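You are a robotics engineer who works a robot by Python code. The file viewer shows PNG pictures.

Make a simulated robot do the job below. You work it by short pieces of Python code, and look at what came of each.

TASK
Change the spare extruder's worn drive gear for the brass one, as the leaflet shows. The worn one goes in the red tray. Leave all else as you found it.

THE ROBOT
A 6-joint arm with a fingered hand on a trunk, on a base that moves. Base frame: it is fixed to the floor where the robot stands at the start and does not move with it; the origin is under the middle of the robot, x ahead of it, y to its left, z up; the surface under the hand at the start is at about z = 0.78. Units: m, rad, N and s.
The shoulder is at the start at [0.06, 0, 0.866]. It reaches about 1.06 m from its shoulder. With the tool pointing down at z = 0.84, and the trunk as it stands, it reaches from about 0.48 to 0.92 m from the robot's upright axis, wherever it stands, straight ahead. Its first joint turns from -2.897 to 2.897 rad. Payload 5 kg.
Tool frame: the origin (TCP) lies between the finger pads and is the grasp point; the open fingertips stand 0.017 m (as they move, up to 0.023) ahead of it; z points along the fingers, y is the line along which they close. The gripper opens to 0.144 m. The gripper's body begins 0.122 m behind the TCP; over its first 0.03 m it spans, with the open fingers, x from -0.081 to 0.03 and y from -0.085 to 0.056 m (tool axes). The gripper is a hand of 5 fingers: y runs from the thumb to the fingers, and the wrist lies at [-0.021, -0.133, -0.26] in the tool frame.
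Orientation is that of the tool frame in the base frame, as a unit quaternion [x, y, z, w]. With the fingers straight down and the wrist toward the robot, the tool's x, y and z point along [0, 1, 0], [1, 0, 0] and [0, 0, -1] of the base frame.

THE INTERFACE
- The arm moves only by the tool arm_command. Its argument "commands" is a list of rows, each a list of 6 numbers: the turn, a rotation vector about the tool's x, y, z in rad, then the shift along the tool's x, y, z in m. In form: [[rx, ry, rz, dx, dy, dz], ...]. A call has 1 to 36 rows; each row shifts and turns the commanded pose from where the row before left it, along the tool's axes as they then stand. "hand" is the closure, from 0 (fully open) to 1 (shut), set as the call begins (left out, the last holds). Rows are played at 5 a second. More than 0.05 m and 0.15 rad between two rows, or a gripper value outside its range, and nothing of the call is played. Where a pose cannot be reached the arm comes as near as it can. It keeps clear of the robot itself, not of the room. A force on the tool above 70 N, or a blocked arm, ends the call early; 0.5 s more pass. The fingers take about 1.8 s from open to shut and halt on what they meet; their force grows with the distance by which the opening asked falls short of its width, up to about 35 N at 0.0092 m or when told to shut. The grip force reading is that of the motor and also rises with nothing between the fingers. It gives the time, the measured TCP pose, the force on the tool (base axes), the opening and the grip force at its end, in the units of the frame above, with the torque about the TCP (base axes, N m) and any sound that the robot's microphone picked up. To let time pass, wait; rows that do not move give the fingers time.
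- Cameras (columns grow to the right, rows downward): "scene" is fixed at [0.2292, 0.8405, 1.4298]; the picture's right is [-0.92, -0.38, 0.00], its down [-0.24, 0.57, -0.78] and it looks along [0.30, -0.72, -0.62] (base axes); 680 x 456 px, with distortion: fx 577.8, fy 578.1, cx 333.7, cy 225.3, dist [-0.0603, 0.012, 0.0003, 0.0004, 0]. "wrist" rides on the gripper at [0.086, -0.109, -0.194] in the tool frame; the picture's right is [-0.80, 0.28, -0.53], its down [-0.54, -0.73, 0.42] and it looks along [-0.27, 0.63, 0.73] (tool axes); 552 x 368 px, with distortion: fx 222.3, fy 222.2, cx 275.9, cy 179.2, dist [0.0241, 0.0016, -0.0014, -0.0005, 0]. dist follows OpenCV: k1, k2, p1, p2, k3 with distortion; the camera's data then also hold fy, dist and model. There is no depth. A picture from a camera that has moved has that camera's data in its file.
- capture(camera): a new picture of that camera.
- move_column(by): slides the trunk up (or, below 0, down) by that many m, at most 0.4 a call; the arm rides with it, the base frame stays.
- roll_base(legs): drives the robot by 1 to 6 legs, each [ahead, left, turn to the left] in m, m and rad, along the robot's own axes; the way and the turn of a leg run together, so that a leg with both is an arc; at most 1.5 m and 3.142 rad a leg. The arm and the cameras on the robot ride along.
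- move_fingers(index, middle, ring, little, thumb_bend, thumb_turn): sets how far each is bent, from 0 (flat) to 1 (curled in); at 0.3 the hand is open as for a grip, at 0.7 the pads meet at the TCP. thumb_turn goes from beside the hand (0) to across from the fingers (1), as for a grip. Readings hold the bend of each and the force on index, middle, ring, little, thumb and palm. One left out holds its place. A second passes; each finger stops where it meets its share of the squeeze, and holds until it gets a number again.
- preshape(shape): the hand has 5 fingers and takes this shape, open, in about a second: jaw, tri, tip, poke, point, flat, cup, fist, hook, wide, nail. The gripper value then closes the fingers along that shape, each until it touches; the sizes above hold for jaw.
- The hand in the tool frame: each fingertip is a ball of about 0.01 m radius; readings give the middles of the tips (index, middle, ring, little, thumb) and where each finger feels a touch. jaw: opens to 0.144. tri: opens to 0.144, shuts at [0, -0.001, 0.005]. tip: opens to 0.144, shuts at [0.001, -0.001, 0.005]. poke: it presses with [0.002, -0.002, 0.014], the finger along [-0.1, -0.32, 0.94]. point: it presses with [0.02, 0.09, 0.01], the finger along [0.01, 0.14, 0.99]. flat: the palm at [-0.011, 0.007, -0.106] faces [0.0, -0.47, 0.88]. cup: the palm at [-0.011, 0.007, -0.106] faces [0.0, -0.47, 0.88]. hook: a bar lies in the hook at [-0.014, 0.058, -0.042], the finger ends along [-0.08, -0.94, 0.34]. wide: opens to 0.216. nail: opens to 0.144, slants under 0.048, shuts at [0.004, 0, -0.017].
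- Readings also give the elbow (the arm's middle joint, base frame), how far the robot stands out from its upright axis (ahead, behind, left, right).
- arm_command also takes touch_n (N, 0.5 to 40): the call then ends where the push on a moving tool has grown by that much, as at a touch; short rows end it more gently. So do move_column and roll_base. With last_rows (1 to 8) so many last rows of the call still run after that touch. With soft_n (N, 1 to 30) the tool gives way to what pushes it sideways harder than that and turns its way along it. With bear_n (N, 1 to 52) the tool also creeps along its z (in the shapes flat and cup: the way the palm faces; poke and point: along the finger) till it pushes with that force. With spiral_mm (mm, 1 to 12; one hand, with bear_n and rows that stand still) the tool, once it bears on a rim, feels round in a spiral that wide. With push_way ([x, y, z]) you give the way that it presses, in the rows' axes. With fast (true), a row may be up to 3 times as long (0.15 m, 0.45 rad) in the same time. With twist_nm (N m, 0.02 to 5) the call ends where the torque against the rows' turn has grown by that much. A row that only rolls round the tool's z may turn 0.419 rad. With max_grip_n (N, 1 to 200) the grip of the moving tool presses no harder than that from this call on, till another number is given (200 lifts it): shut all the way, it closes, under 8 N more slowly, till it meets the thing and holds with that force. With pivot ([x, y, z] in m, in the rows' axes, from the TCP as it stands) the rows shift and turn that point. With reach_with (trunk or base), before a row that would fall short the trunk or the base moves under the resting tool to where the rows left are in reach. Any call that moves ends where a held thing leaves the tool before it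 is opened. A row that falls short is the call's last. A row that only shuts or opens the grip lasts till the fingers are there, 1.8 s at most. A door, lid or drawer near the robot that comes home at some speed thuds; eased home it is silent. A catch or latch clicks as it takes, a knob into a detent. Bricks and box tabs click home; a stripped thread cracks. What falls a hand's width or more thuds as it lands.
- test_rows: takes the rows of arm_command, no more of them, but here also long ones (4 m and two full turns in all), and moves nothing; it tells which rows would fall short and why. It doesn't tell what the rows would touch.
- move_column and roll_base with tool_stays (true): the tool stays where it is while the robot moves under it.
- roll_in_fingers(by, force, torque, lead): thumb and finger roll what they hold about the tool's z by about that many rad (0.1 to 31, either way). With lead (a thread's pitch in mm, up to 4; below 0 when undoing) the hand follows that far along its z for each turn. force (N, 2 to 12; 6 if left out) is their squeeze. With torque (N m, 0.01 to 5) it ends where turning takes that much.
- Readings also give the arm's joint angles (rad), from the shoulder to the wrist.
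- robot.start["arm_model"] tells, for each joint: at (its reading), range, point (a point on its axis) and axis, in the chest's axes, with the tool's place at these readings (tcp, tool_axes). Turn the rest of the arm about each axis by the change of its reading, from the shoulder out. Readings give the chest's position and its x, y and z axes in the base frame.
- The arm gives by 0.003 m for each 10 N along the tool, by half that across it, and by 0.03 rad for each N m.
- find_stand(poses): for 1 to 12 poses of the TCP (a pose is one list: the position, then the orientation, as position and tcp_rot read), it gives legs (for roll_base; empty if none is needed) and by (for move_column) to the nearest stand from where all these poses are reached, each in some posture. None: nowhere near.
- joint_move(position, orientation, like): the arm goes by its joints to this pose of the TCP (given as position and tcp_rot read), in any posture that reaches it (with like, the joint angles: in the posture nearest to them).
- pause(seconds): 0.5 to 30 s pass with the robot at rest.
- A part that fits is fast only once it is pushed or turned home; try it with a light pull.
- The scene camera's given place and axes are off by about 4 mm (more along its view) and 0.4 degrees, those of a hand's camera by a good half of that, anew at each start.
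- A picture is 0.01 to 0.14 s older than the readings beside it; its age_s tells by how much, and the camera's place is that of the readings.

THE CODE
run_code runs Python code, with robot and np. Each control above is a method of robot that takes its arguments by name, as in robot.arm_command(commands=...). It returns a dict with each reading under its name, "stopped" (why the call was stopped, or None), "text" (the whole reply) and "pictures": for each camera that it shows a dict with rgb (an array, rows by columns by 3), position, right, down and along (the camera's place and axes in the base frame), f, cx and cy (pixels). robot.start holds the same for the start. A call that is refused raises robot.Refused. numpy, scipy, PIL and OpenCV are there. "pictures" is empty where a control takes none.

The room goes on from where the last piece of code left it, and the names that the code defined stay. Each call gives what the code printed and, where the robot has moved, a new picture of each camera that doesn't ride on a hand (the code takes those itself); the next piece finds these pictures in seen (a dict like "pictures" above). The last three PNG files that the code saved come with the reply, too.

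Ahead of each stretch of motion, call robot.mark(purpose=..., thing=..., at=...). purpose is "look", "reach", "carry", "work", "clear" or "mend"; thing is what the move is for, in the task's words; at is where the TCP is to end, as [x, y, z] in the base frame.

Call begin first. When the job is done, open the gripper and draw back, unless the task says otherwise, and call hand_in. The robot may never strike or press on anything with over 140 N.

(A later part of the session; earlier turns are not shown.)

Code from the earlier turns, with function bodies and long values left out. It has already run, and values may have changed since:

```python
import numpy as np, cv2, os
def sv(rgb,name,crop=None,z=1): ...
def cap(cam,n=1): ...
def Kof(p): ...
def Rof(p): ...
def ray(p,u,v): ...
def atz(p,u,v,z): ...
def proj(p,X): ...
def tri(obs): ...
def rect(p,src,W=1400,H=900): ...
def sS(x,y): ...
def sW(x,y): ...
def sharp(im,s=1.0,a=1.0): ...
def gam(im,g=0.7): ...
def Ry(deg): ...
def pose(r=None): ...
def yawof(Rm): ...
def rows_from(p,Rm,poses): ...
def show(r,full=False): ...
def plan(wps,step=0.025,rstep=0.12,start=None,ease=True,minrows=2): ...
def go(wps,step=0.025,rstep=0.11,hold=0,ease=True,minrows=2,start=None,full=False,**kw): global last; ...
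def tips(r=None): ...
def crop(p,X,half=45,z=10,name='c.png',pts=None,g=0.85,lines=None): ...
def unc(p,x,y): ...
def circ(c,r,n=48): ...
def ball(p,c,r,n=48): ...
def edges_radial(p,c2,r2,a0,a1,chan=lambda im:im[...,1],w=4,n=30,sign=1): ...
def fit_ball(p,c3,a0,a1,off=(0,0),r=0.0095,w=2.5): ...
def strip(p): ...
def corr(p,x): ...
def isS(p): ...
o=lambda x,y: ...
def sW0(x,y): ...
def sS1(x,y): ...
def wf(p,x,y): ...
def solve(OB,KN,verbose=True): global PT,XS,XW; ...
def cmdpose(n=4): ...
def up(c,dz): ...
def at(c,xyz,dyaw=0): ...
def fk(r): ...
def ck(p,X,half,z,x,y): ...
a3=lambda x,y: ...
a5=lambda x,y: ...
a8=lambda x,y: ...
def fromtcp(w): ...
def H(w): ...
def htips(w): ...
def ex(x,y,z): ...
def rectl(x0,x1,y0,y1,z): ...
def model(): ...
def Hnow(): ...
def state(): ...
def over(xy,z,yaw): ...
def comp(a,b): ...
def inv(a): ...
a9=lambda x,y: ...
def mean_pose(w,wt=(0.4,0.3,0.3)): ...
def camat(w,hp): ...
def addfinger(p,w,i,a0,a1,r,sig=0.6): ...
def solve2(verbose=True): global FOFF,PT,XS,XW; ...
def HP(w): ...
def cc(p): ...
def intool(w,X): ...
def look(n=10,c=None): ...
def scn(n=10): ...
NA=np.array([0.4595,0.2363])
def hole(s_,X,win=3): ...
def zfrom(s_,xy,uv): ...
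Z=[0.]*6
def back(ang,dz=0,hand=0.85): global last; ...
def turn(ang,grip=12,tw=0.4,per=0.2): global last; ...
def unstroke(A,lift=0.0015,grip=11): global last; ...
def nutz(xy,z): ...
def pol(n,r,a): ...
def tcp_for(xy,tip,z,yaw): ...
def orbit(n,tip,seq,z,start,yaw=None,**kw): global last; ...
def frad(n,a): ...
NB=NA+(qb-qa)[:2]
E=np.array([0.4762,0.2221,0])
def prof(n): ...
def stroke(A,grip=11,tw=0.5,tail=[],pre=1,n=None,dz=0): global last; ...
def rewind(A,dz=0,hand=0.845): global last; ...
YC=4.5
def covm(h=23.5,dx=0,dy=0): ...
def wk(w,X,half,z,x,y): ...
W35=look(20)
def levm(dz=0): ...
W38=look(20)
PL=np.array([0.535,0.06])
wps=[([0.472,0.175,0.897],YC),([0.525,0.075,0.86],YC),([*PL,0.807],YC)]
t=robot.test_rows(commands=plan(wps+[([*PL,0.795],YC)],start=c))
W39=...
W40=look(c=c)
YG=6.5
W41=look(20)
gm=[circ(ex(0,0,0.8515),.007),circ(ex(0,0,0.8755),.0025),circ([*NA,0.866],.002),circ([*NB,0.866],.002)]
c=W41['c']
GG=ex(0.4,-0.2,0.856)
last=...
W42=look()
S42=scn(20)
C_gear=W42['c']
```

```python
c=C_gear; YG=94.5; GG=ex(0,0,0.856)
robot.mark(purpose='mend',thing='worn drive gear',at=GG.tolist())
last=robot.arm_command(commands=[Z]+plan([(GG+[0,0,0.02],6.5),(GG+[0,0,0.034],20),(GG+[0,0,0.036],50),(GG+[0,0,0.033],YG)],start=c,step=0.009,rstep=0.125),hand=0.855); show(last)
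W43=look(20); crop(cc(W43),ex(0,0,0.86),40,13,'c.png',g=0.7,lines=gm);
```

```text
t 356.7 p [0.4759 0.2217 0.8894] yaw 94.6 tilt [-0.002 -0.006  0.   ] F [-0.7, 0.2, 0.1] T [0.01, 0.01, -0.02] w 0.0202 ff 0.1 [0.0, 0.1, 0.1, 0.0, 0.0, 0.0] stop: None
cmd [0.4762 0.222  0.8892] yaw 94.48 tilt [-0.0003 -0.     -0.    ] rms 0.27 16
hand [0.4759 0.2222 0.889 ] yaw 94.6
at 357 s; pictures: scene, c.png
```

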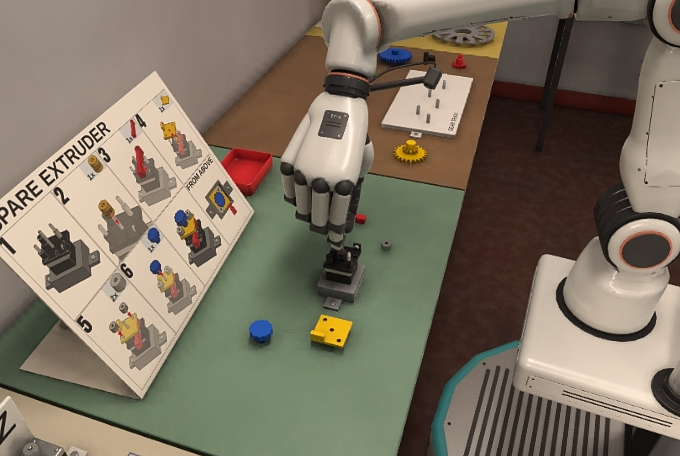

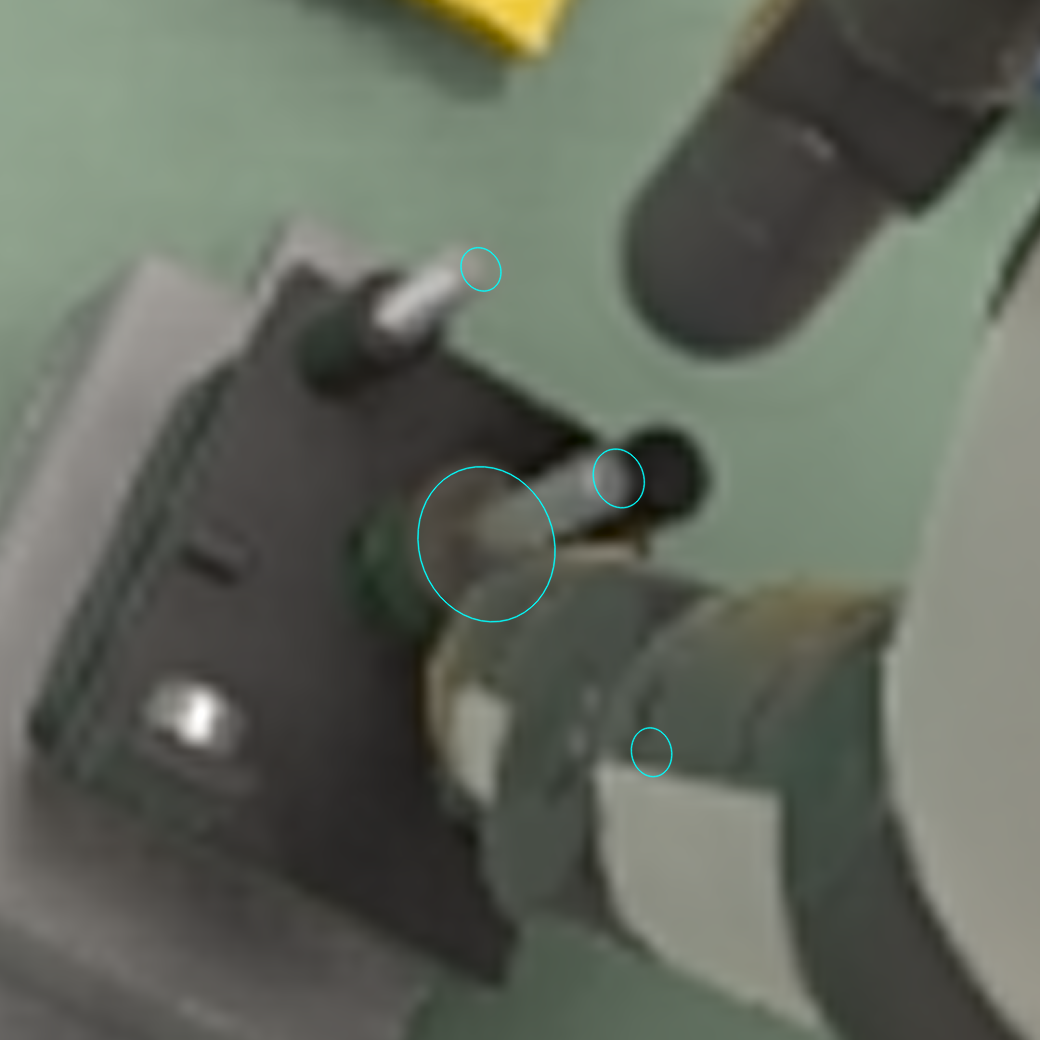

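```python
c=W43['c']; GG=ex(0.5,0.2,0.8562)
robot.mark(purpose='reach',thing='worn drive gear',at=GG.tolist())
go([(GG,YG)],start=c,step=0.005,touch_n=3); print(last.get('touch'))
if not last['stopped']:
    last=robot.arm_command(commands=[Z]*3,hand=1.0,max_grip_n=10); show(last); print(last['fingertips'],last.get('touch'),last.get('mean force'))
W44=look(); C_gear=W44['c']
crop(cc(W44),ex(0,0,0.855),35,14,'c.png',g=0.7);
```

```text
t 358.8 p [0.4772 0.2214 0.8565] yaw 94.5 tilt [ 0.    -0.002  0.   ] F [0.0, 0.3, 1.2] T [0.0, 0.0, -0.01] w 0.0202 ff 0.1 [1.5, 0.0, 0.0, 0.0, 0.0, 0.1] stop: None
[[0.0053, 0.0221, 0.0185], None, None, None, None]
t 360.5 p [0.4772 0.2216 0.8563] yaw 94.5 tilt [ 0.    -0.002  0.   ] F [-0.2, 0.0, 0.3] T [0.01, -0.02, -0.02] w 0.01 ff 9.4 [9.6, 0.0, 0.0, 0.0, 8.4, 0.0] stop: None
[[0.0002, 0.0132, 0.0064], [-0.012, -0.0053, -0.079], [-0.0345, -0.0092, -0.0897], [-0.052, -0.0092, -0.0978], [0.0009, -0.0162, 0.0038]] [[0.0019, 0.0059, 0.0064], None, None, None, [-0.0013, -0.0081, 0.0039]] [-0.13, 0.67, 1.07]
cmd [0.4767 0.222  0.8562] yaw 94.47 tilt [-0.0002  0.     -0.    ] rms 0.27 16
hand [0.477  0.2218 0.8561] yaw 94.4
at 361 s; pictures: scene, c.png
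```

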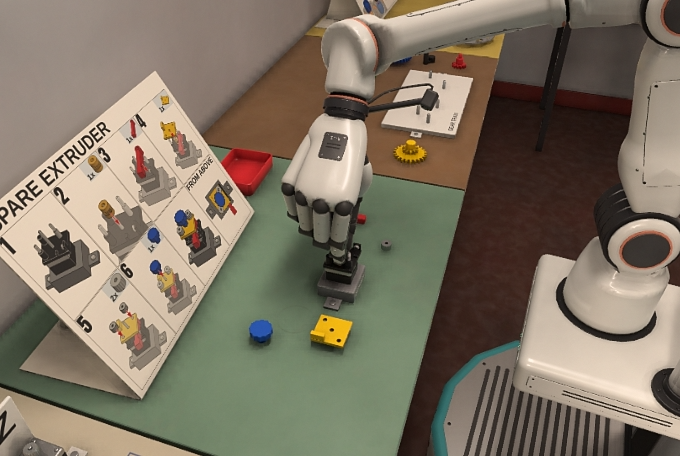

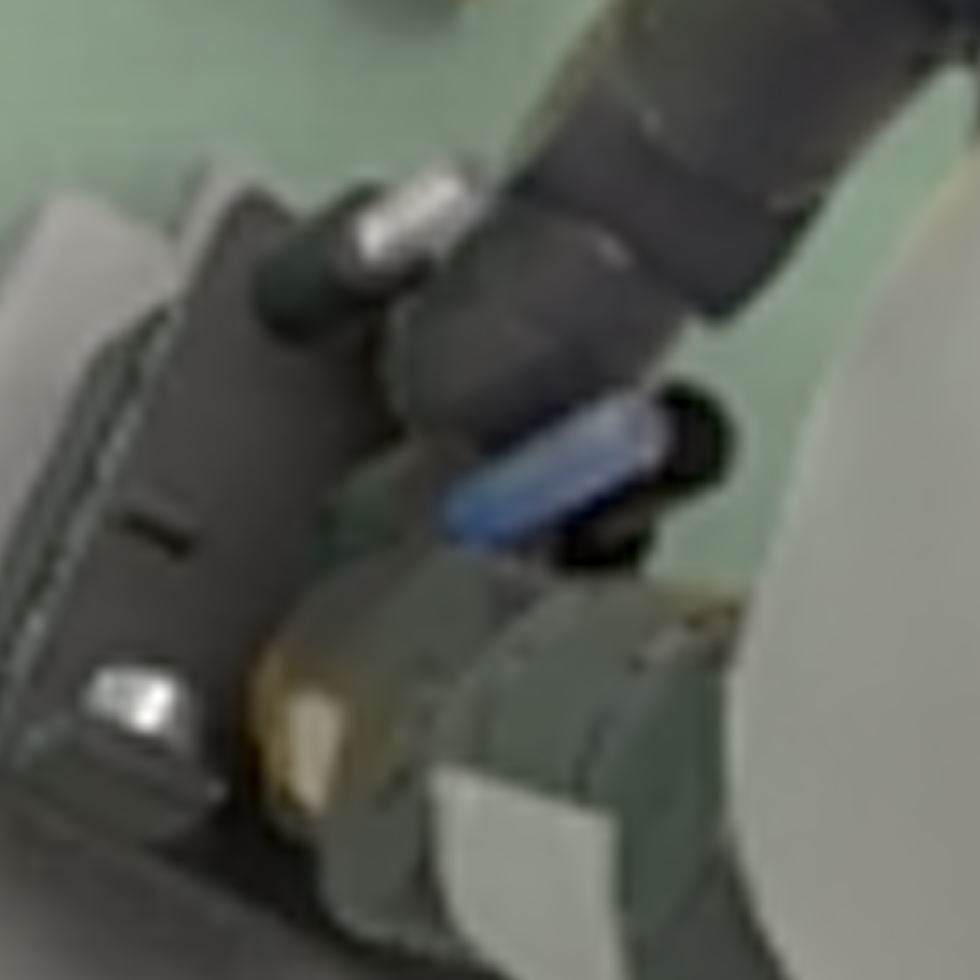

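```python
c=C_gear
robot.mark(purpose='work',thing='worn drive gear',at=(c[0]+[0,0,0.046]).tolist())
go([up(c,0.046)],step=0.004,start=c,touch_n=10); print(last.get('touch'),last.get('heard'))
W45=look(20); S45=scn(20)
crop(cc(W45),ex(0,0,0.875),40,13,'c.png',g=0.7)
crop(cc(S45),ex(0,0,0.87),35,14,'s.png',g=0.6)
crop(cc(S45),[0.785,0.0,0.79],45,10,'b.png',g=0.8);
```

```text
t 363.8 p [0.4767 0.2224 0.9021] yaw 94.5 tilt [ 0.    -0.002  0.   ] F [-1.3, 0.0, -0.4] T [-0.04, 0.02, 0.0] w 0.0089 ff 10.7 [9.0, 0.0, 0.0, 0.1, 8.9, 0.0] stop: None
[[0.0025, 0.006, 0.0062], None, None, None, [-0.0001, -0.0087, 0.0036]] None
cmd [0.4767 0.222  0.9024] yaw 94.48 tilt [-0.0004 -0.0002  0.    ] rms 0.25 16
hand [0.4765 0.2223 0.9022] yaw 94.4
at 364 s; pictures: scene, c.png, s.png, b.png
```

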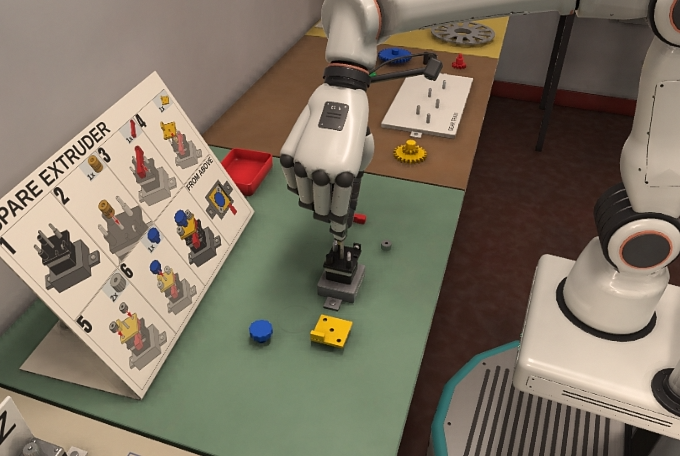

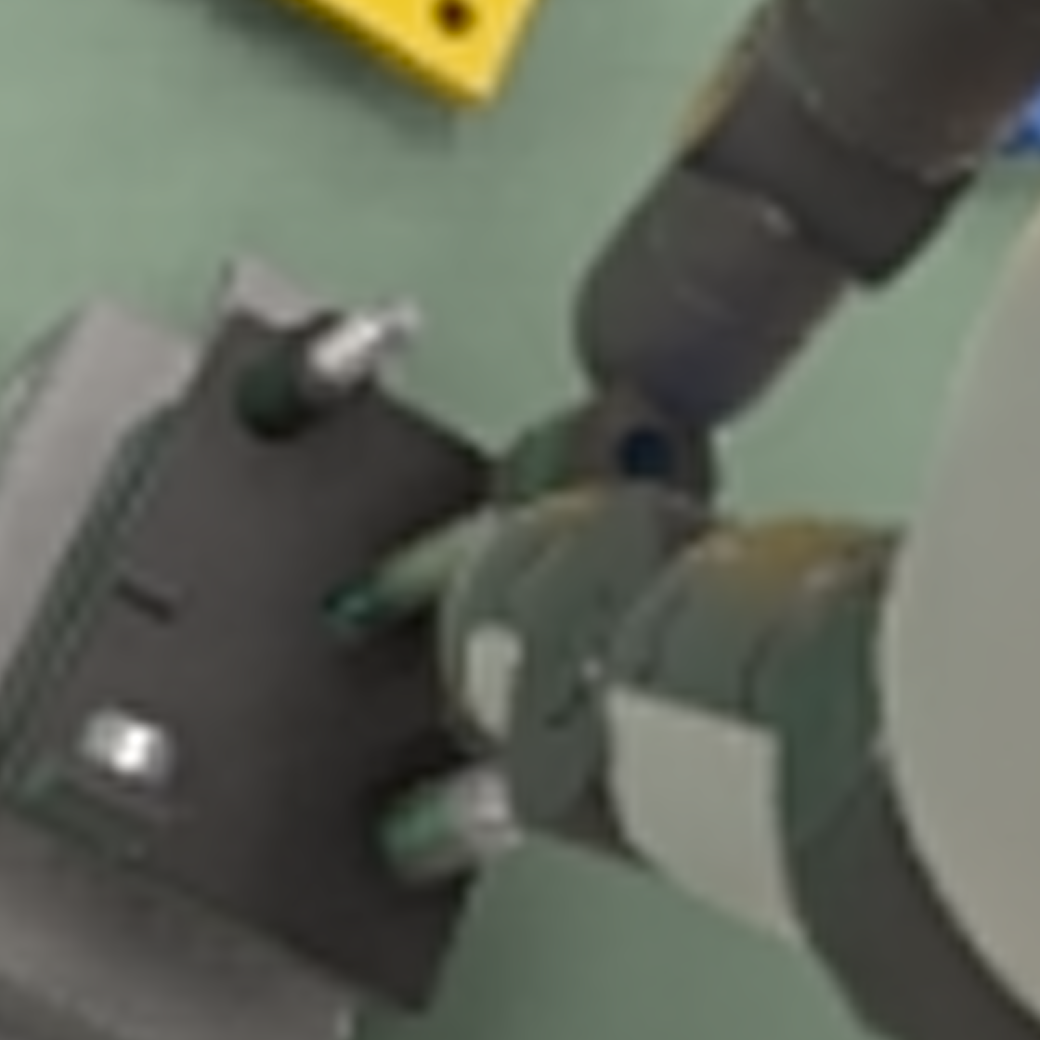

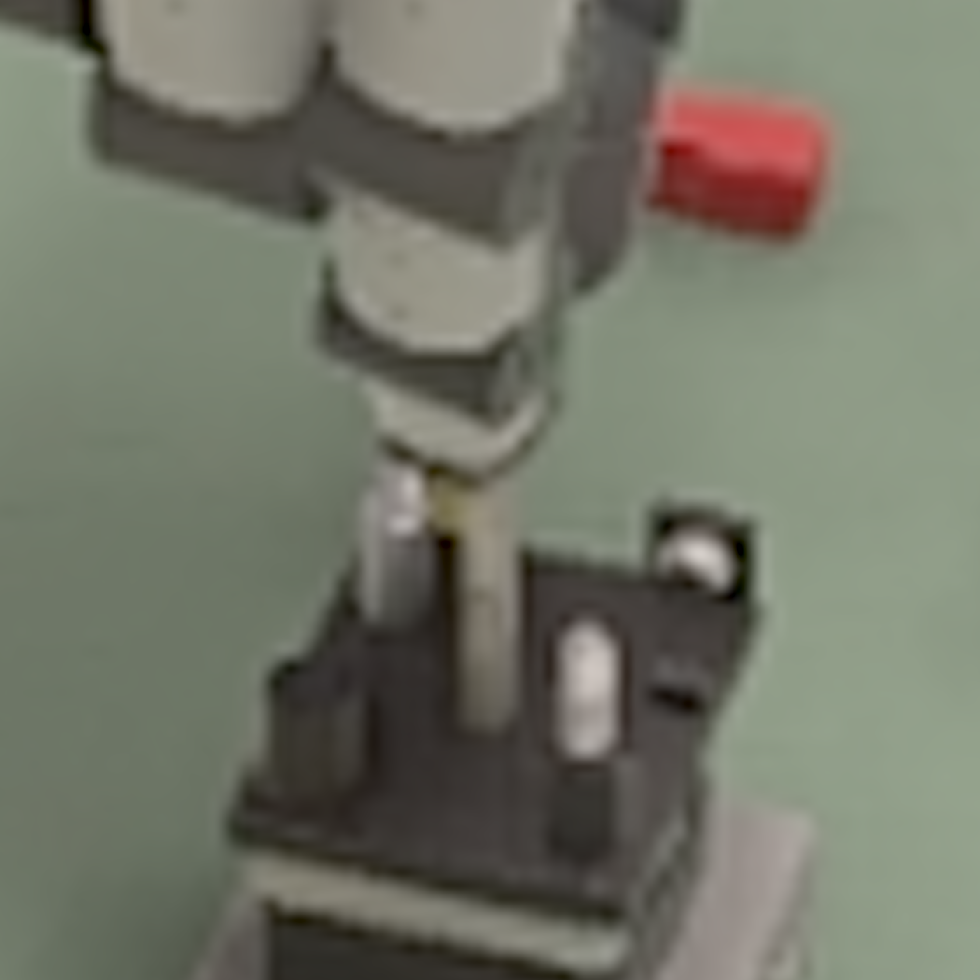

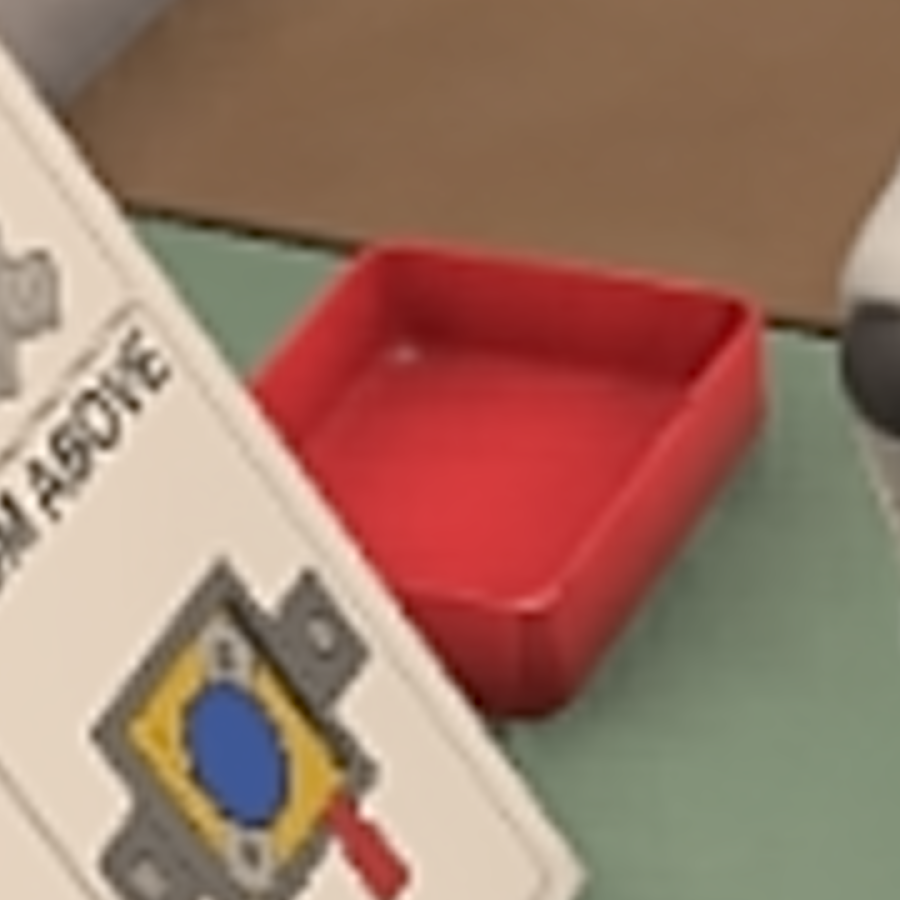

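```python
def sk(s_,X,half,z,x,y): return wk(s_,X,half,z,x,y)
k=lambda x,y:sk(S45,[0.785,0.0,0.79],45,10,x,y)
b=atz(*k(535,722),0.7805); print('near bottom',b)
for z in (0.80,0.805,0.81):
    P=[atz(*k(*q),z) for q in ((368,240),(768,300),(545,618))]; print(z,P,(P[0]+P[2])/2)
print(atz(cc(S45),254,212,0.7805),PT['lfTR'])
crop(cc(W39),[0.77,0.02,0.80],40,12,'b.png',lines=[np.array([atz(*k(*q),0.806) for q in ((368,240),(768,300),(545,618))])]);
```

```text
near bottom [0.7323 0.0645 0.7805]
0.8 [array([ 0.8359, -0.0522,  0.8   ]), array([ 0.7464, -0.0625,  0.8   ]), array([0.7322, 0.057 , 0.8   ])] [0.7841 0.0024 0.8   ]
0.805 [array([ 0.8311, -0.0451,  0.805 ]), array([ 0.7423, -0.0554,  0.805 ]), array([0.7282, 0.0632, 0.805 ])] [0.7796 0.0091 0.805 ]
0.81 [array([ 0.8263, -0.038 ,  0.81  ]), array([ 0.7382, -0.0482,  0.81  ]), array([0.7242, 0.0695, 0.81  ])] [0.7752 0.0157 0.81  ]
[0.6982 0.1065 0.7805] [0.8426 0.1313 1.0451]
at 364 s; pictures: b.png
```

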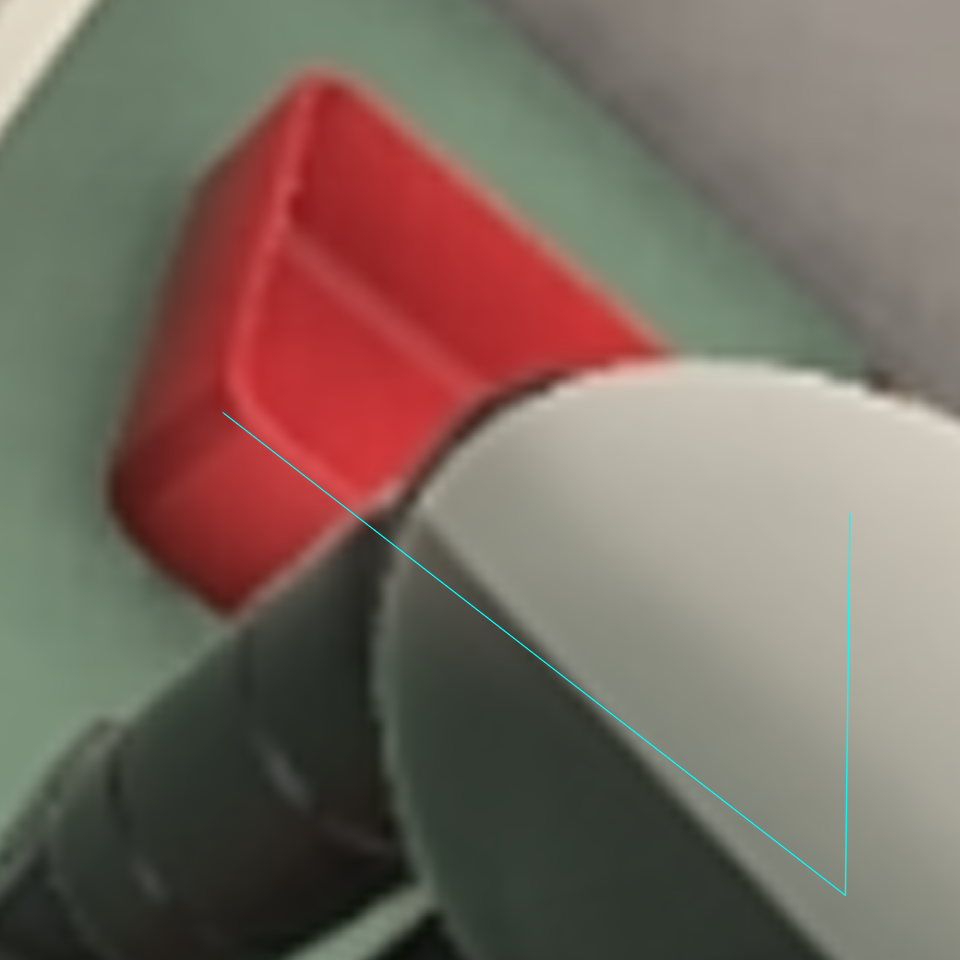

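```python
c=W45['c']; TT=np.array([0.772,0.004])
wps=[([0.60,0.09,0.905],85),([0.755,0.008,0.87],72),([*TT,0.813],70)]
t=robot.test_rows(commands=plan(wps+[([*TT,0.798],70)],start=c,step=0.03)); print(t['text'])
if 'every row is in reach' in t['text']:
    robot.mark(purpose='carry',thing='worn drive gear',at=[*TT,0.802])
    go(wps,start=c,step=0.028)
    c=cmdpose()
    go([up(c,-0.016)],step=0.0015,ease=False,start=c,touch_n=2.2); print(last.get('touch'))
    W46=look(); S46=scn()
    crop(cc(W46),[*TT,0.80],70,7,'c.png')
```

```text
every row is in reach
fingertips at the last pose, as now bent (base frame): [[0.776, 0.017, 0.792], [0.782, -0.003, 0.882], [0.803, -0.015, 0.891], [0.818, -0.021, 0.898], [0.767, -0.011, 0.794]]
t 368.0 p [0.771  0.0049 0.8114] yaw 70.0 tilt [ 0.001  0.004 -0.   ] F [-0.1, -0.9, 0.8] T [0.01, -0.03, -0.05] w 0.0089 ff 10.3 [8.9, 0.1, 0.1, 0.0, 8.9, 0.0] stop: None
cmd [0.7722 0.004  0.8129] yaw 69.99 tilt [ 0.0002 -0.0001 -0.    ] rms 0.26 16
t 370.2 p [0.7728 0.004  0.8032] yaw 70.0 tilt [ 0.     0.002 -0.   ] F [0.3, 0.6, 1.2] T [-0.01, 0.02, -0.03] w 0.0089 ff 9.8 [10.1, 0.1, 0.1, 0.0, 9.1, 0.1] stop: stopped in row 9: the force on the tool changed by as much as was asked; the commanded pose now lies on the row's line, as far along as the tool got
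[[0.0018, 0.0074, 0.0068], None, None, None, [-0.0001, -0.0076, 0.0046]]
cmd [0.7722 0.004  0.8025] yaw 69.99 tilt [-0.0002  0.      0.    ] rms 0.27 16
hand [0.7726 0.0036 0.8025] yaw 70.0
at 370 s; pictures: scene, c.png
```

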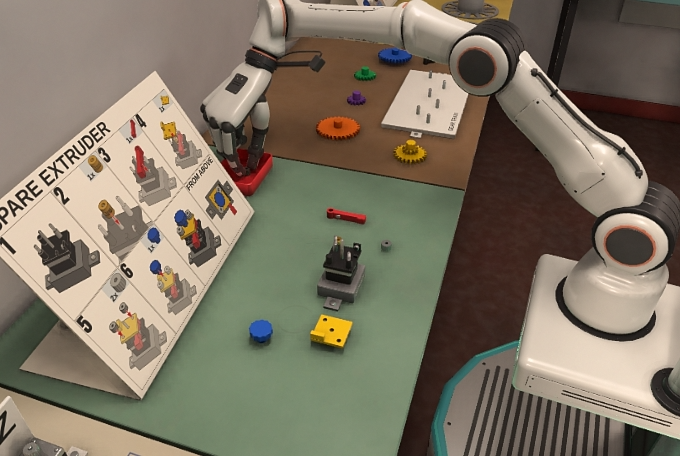

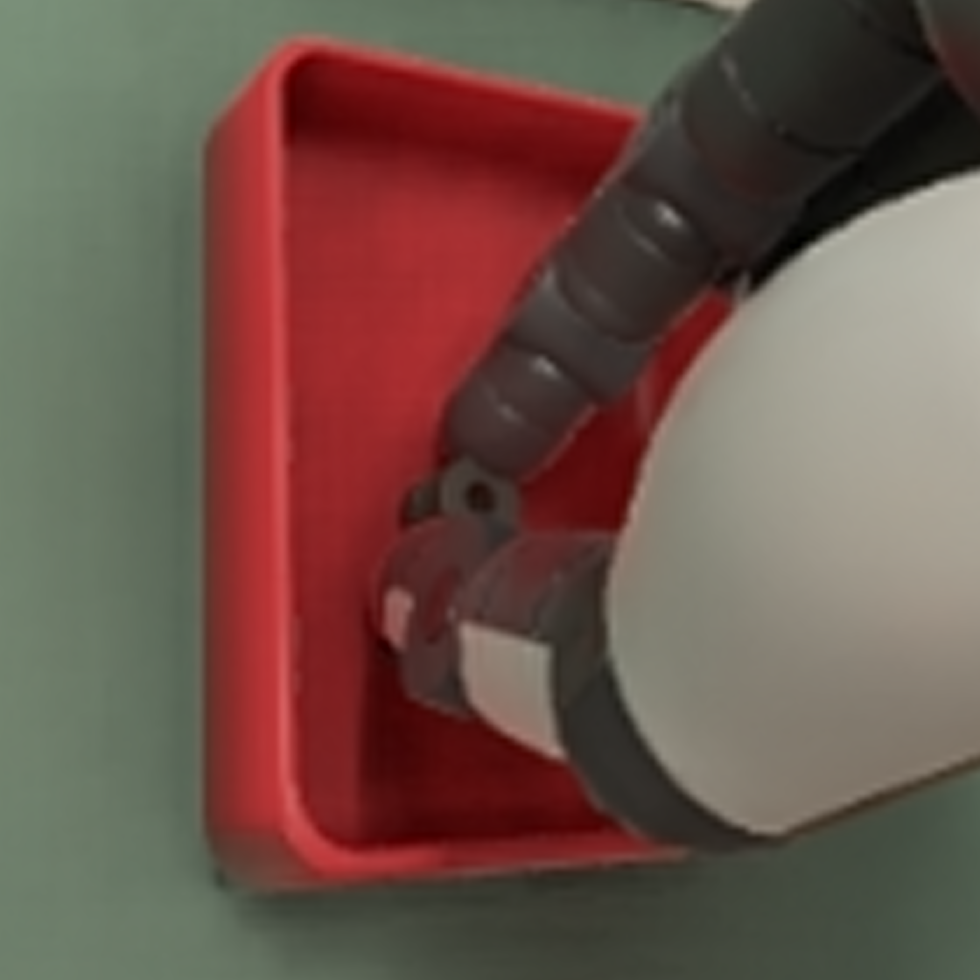

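```python
c=W46['c']
robot.mark(purpose='clear',thing='worn drive gear',at=[*TT,0.85])
last=robot.arm_command(commands=[Z,Z],hand=0.84); show(last)
GB=np.array([0.5187,0.1333,0.7988]); YB=55
wps=[([*TT,0.845],69),([0.72,0.025,0.875],66),([0.56,0.115,0.86],58),(GB+[0,0,0.025],YB)]
robot.mark(purpose='reach',thing='brass drive gear',at=GB.tolist())
go(wps,start=c,step=0.026)
W47=look(20); S47=scn(20)
crop(cc(W47),GB,30,16,'c.png',lines=[circ([*GB[:2],0.7934],.007)])
crop(cc(S47),[0.785,0.0,0.79],45,10,'b.png',g=0.8);
```

```text
t 372.7 p [0.773  0.0051 0.8029] yaw 70.0 tilt [ 0.     0.002 -0.   ] F [-0.2, -0.5, -0.2] T [0.01, -0.01, 0.0] w 0.0217 ff 0.1 [0.0, 0.0, 0.0, 0.0, 0.0, 0.1] stop: None
t 376.9 p [0.5191 0.1337 0.8237] yaw 55.1 tilt [-0.003 -0.001  0.   ] F [-0.1, 0.3, 0.2] T [0.01, -0.02, 0.03] w 0.0224 ff 0.1 [0.1, 0.1, 0.1, 0.0, 0.0, 0.0] stop: None
cmd [0.5187 0.1334 0.8239] yaw 55.01 tilt [ 0.     -0.0002 -0.    ] rms 0.25 16
hand [0.519  0.1336 0.824 ] yaw 55.1
at 377 s; pictures: scene, c.png, b.png
```

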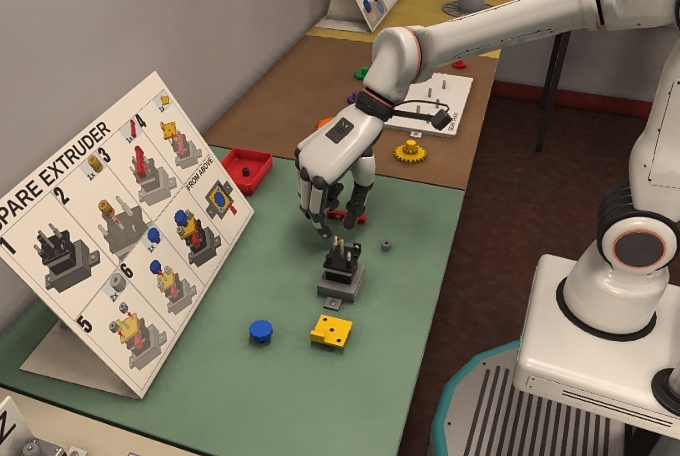

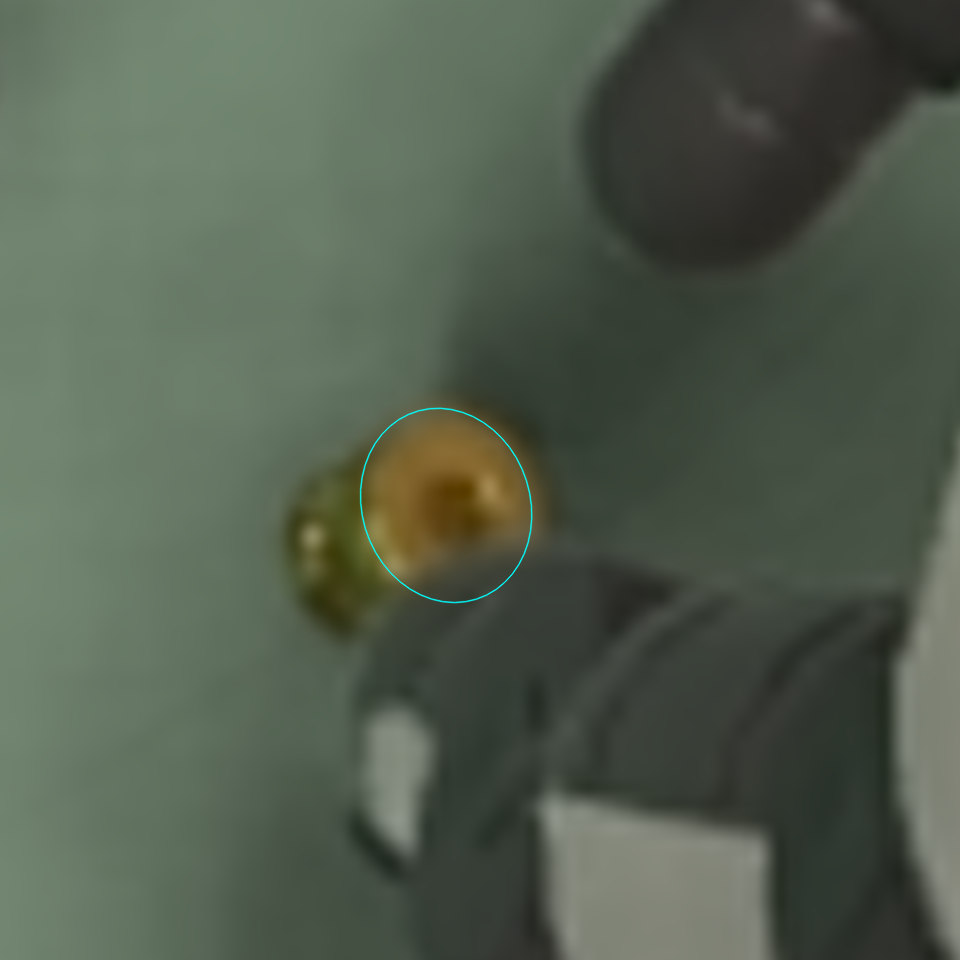

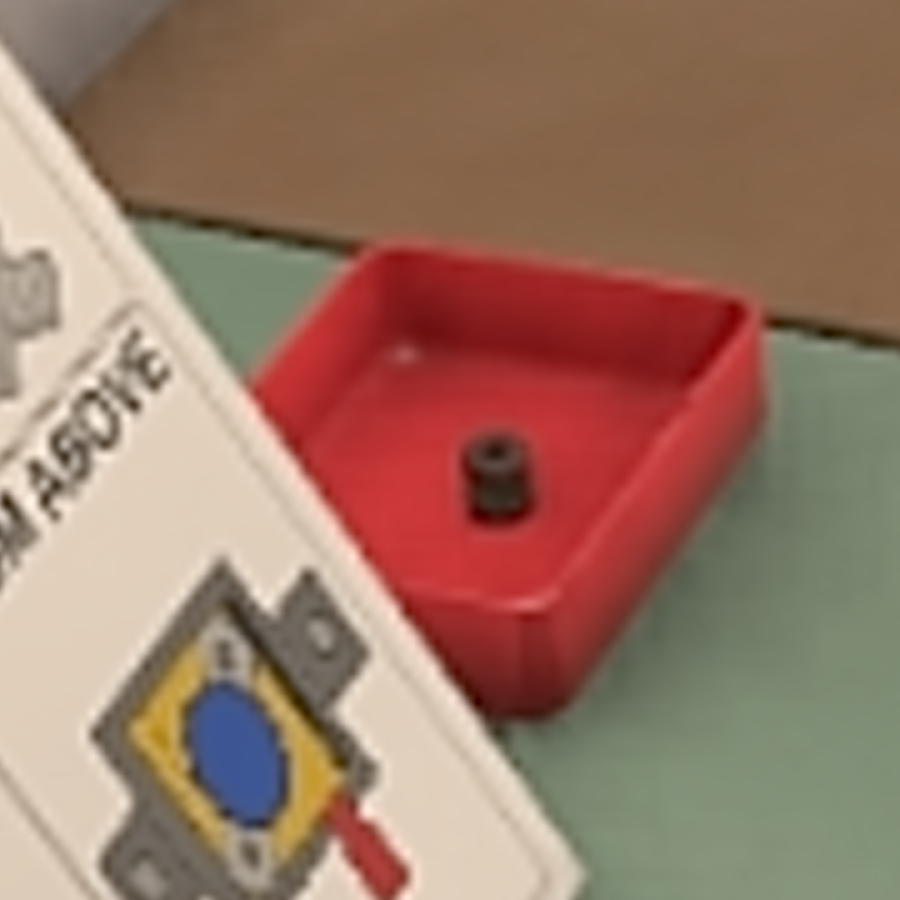

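```python
G0=[0.5187,0.1333,0.787]
ims=[crop(dict(cc(w),rgb=sharp(w['rgb'],0.8,0.4)),G0,14,22,None,g=0.6,lines=[circ([*G0[:2],z],.007)[::1] for z in (0.7802,)]) for w in (W39,W40,W35,W46)]
sv(np.vstack([np.hstack(ims[:2]),np.hstack(ims[2:])]),'c.png')
sv(W46['rgb'],'w.png',z=2)
```

```text
at 377 s; pictures: c.png, w.png
```

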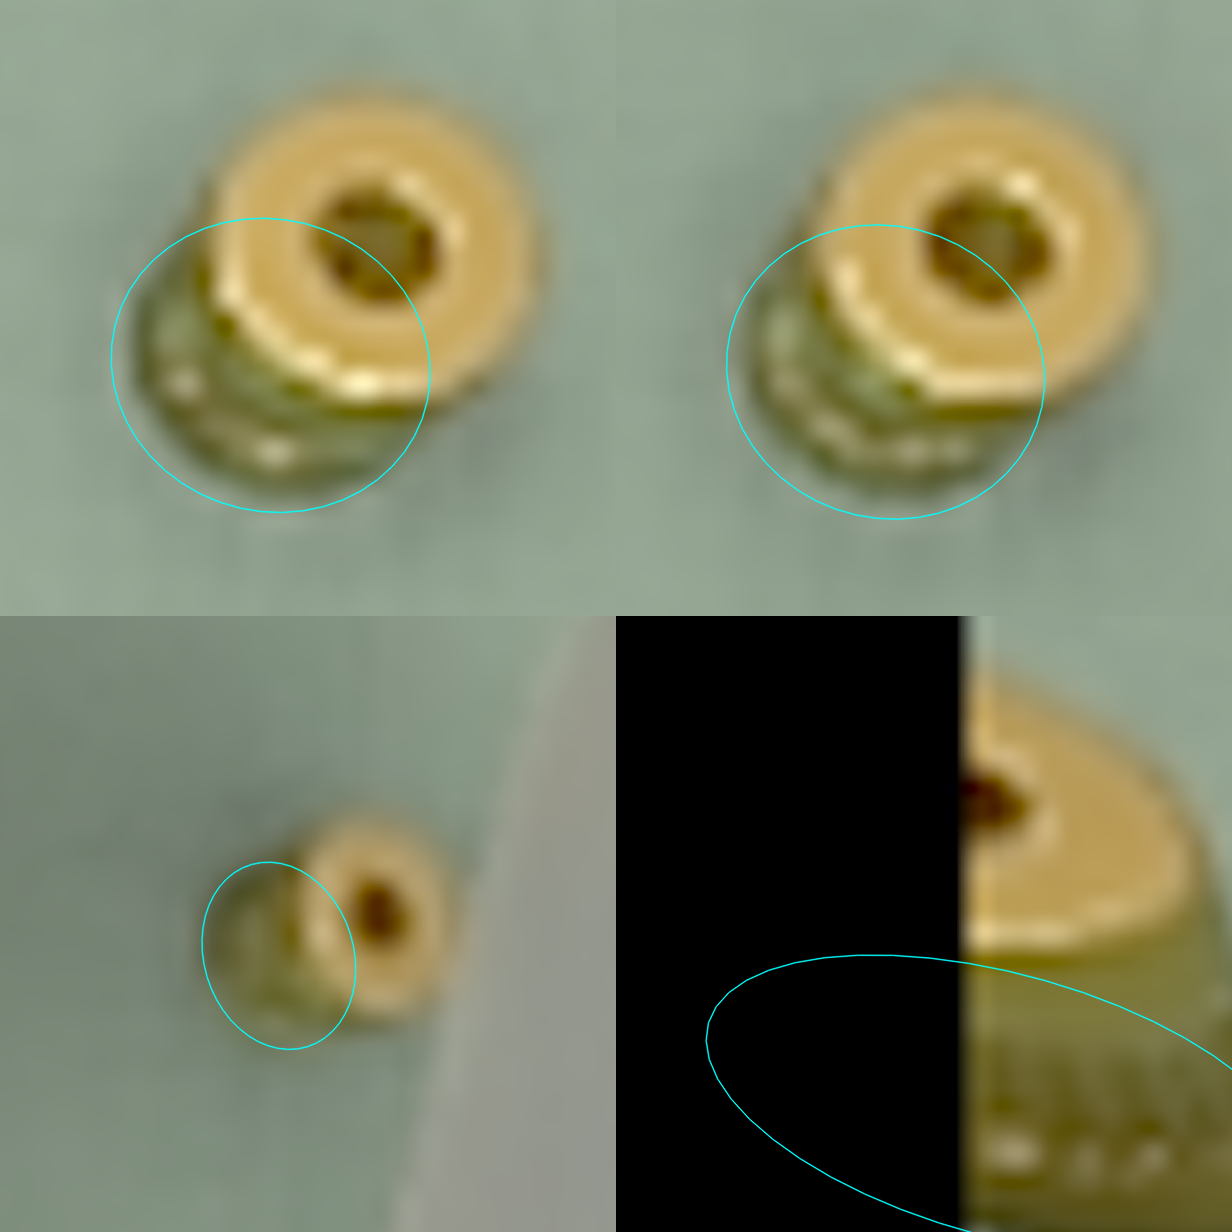

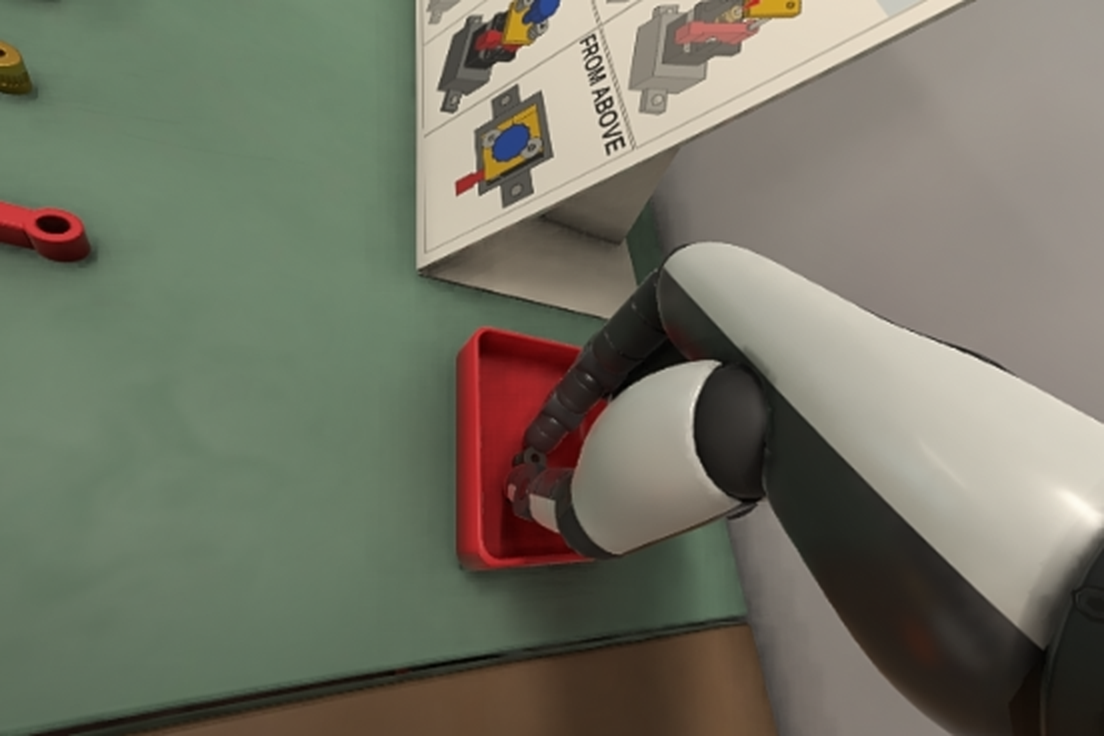

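```python
c=W47['c']; PC=np.array([0.0008,-0.0006,0])
tg=over([0.5191,0.1332],0.7992,YB)
go([(tg,YB)],start=c,step=0.005,touch_n=3); print(last.get('touch'))
last=robot.arm_command(commands=[Z]*3,hand=1.0,max_grip_n=10); show(last); print(last['fingertips'],last.get('touch'),last.get('mean force'))
W48=look(); c=W48['c']
crop(cc(W48),GB,25,16,'a.png')
if last['finger forces'][0]>5 and last['finger forces'][4]>5 and 0.005<last['width']<0.014:
    GG=ex(0.5,0.2,0.8562)
    robot.mark(purpose='carry',thing='brass drive gear',at=GG.tolist())
    go([(c[0]+[0,0,0.04],58),([0.50,0.17,0.905],80),(GG+[0,0,0.052],94.5),(GG+[0,0,0.046],94.5)],start=c,step=0.018)
    W49=look(20)
    sv(np.hstack([crop(cc(w),ex(0,0,0.88),30,12,None,g=0.7) for w in (W45,W49)]),'c.png'); print(last.get('touch'),last['fingertips'])
```

```text
t 378.7 p [0.5211 0.1332 0.7983] yaw 55.1 tilt [-0.004 -0.001  0.   ] F [-1.0, 0.6, -0.4] T [-0.01, -0.02, 0.0] w 0.0224 ff 0.1 [0.0, 0.0, 0.0, 0.0, 0.0, 0.0] stop: None
None
t 380.4 p [0.5212 0.1331 0.7984] yaw 55.1 tilt [-0.003 -0.001  0.   ] F [-0.1, -0.4, -0.2] T [-0.02, -0.01, 0.01] w 0.0094 ff 10.7 [8.7, 0.1, 0.1, 0.0, 8.7, 0.1] stop: None
[[0.0008, 0.0143, 0.0062], [-0.0123, -0.0044, -0.0791], [-0.0345, -0.0088, -0.0889], [-0.0511, -0.0094, -0.098], [-0.0016, -0.0143, 0.0039]] [[0.0021, 0.0073, 0.0057], None, None, None, [-0.0005, -0.0061, 0.0037]] [0.04, -0.09, 0.1]
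cmd [0.5201 0.1334 0.799 ] yaw 55.02 tilt [-0.     -0.0002 -0.    ] rms 0.26 16
hand [0.5208 0.1335 0.799 ] yaw 55.1
t 383.5 p [0.4767 0.2235 0.902 ] yaw 94.4 tilt [ 0.002  0.    -0.   ] F [-0.2, -0.7, -0.6] T [-0.01, -0.02, 0.03] w 0.0095 ff 9.7 [8.9, 0.1, 0.0, 0.1, 9.0, 0.1] stop: None
cmd [0.4766 0.2224 0.902 ] yaw 94.51 tilt [0.0002 0.0001 0.    ] rms 0.26 16
hand [0.4768 0.2231 0.9022] yaw 94.4
[[0.0022, 0.0064, 0.0049], None, None, None, [0.0004, -0.0057, 0.004]] [[0.0008, 0.0143, 0.0062], [-0.0124, -0.0028, -0.0829], [-0.036, -0.0058, -0.0926], [-0.0528, -0.0085, -0.1008], [0.0012, -0.0154, 0.004]]
at 383 s; pictures: scene, a.png, c.png
```

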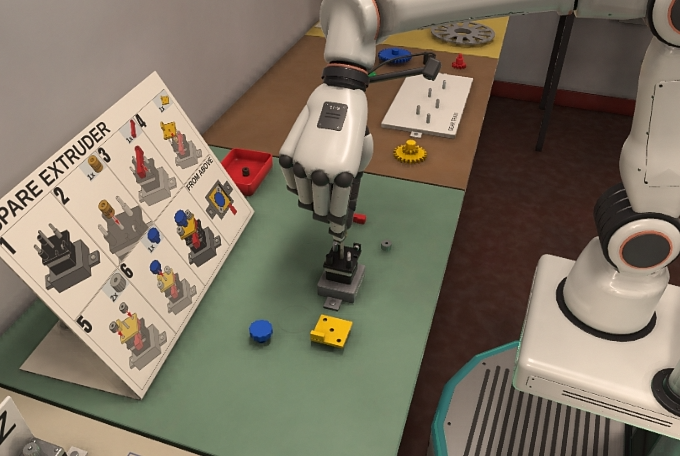

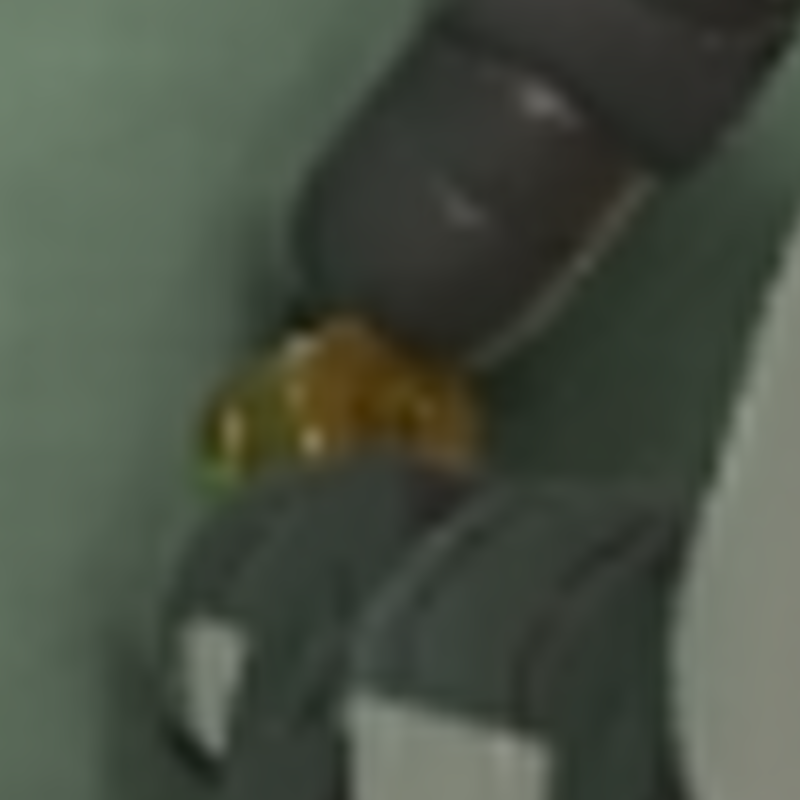

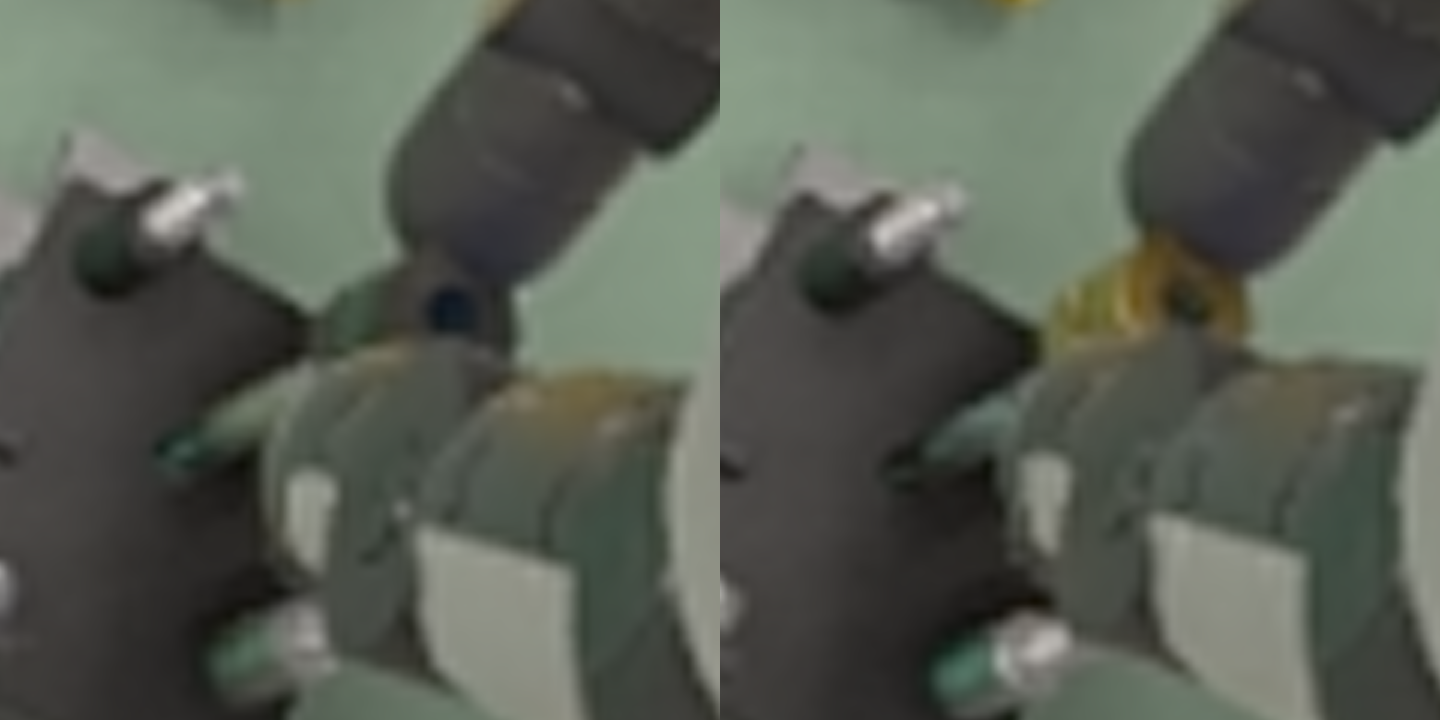

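```python
def pinm(): return [circ(ex(0,0,0.8748),.002),circ(ex(0,0,0.8377),.0025),circ([*NA,0.866],.002),circ([*NA,0.8545],.0025),circ([*NA,0.8377],.004),circ([*NB,0.8545],.0033),circ([*NB,0.8377],.0033),circ(ex(15.5,15.5,0.8545),.004),rectl(-22,22,-29.5,22,0.8377)]
def held(w,u,v,zt):
    q=cc(w); o,d=ray(q,u,v); h=HP(w); o=h[1].inv().apply(o-h[0]); d=h[1].inv().apply(d); return o+d*(zt-o[2])/d[2]
def toolpts(w,P): h=HP(w); return h[0]+h[1].apply(np.atleast_2d(P))
g45=held(W45,*wk(W45,ex(0,0,0.88),30,12,451,309)[1:],0.0052); g49=held(W49,*wk(W49,ex(0,0,0.88),30,12,465,298)[1:],0.0056)
print(g45,g49,toolpts(W45,g45),toolpts(W49,g49),E)
ims=[crop(cc(w),ex(0,0,0.868),40,9,None,g=0.7,lines=pinm()+[toolpts(w,circ(g,.007)),toolpts(w,circ(g+[0,0,.013],.007))]) for w,g in ((W45,g45),(W49,g49))]
sv(np.hstack(ims),'c.png')
g=g49; crop(cc(W49),toolpts(W49,g)[0]+[0,0,-.005],16,28,'a.png',g=0.7,lines=[toolpts(W49,circ(g,.007)),toolpts(W49,circ(g,.0028)),toolpts(W49,circ(g+[0,0,.013],.007))]);
```

```text
[0.001  0.0005 0.0052] [0.001  0.0018 0.0056] [[0.4754 0.2228 0.897 ]] [[0.4756 0.2247 0.8966]] [0.4762 0.2221 0.    ]
at 383 s; pictures: c.png, a.png
```

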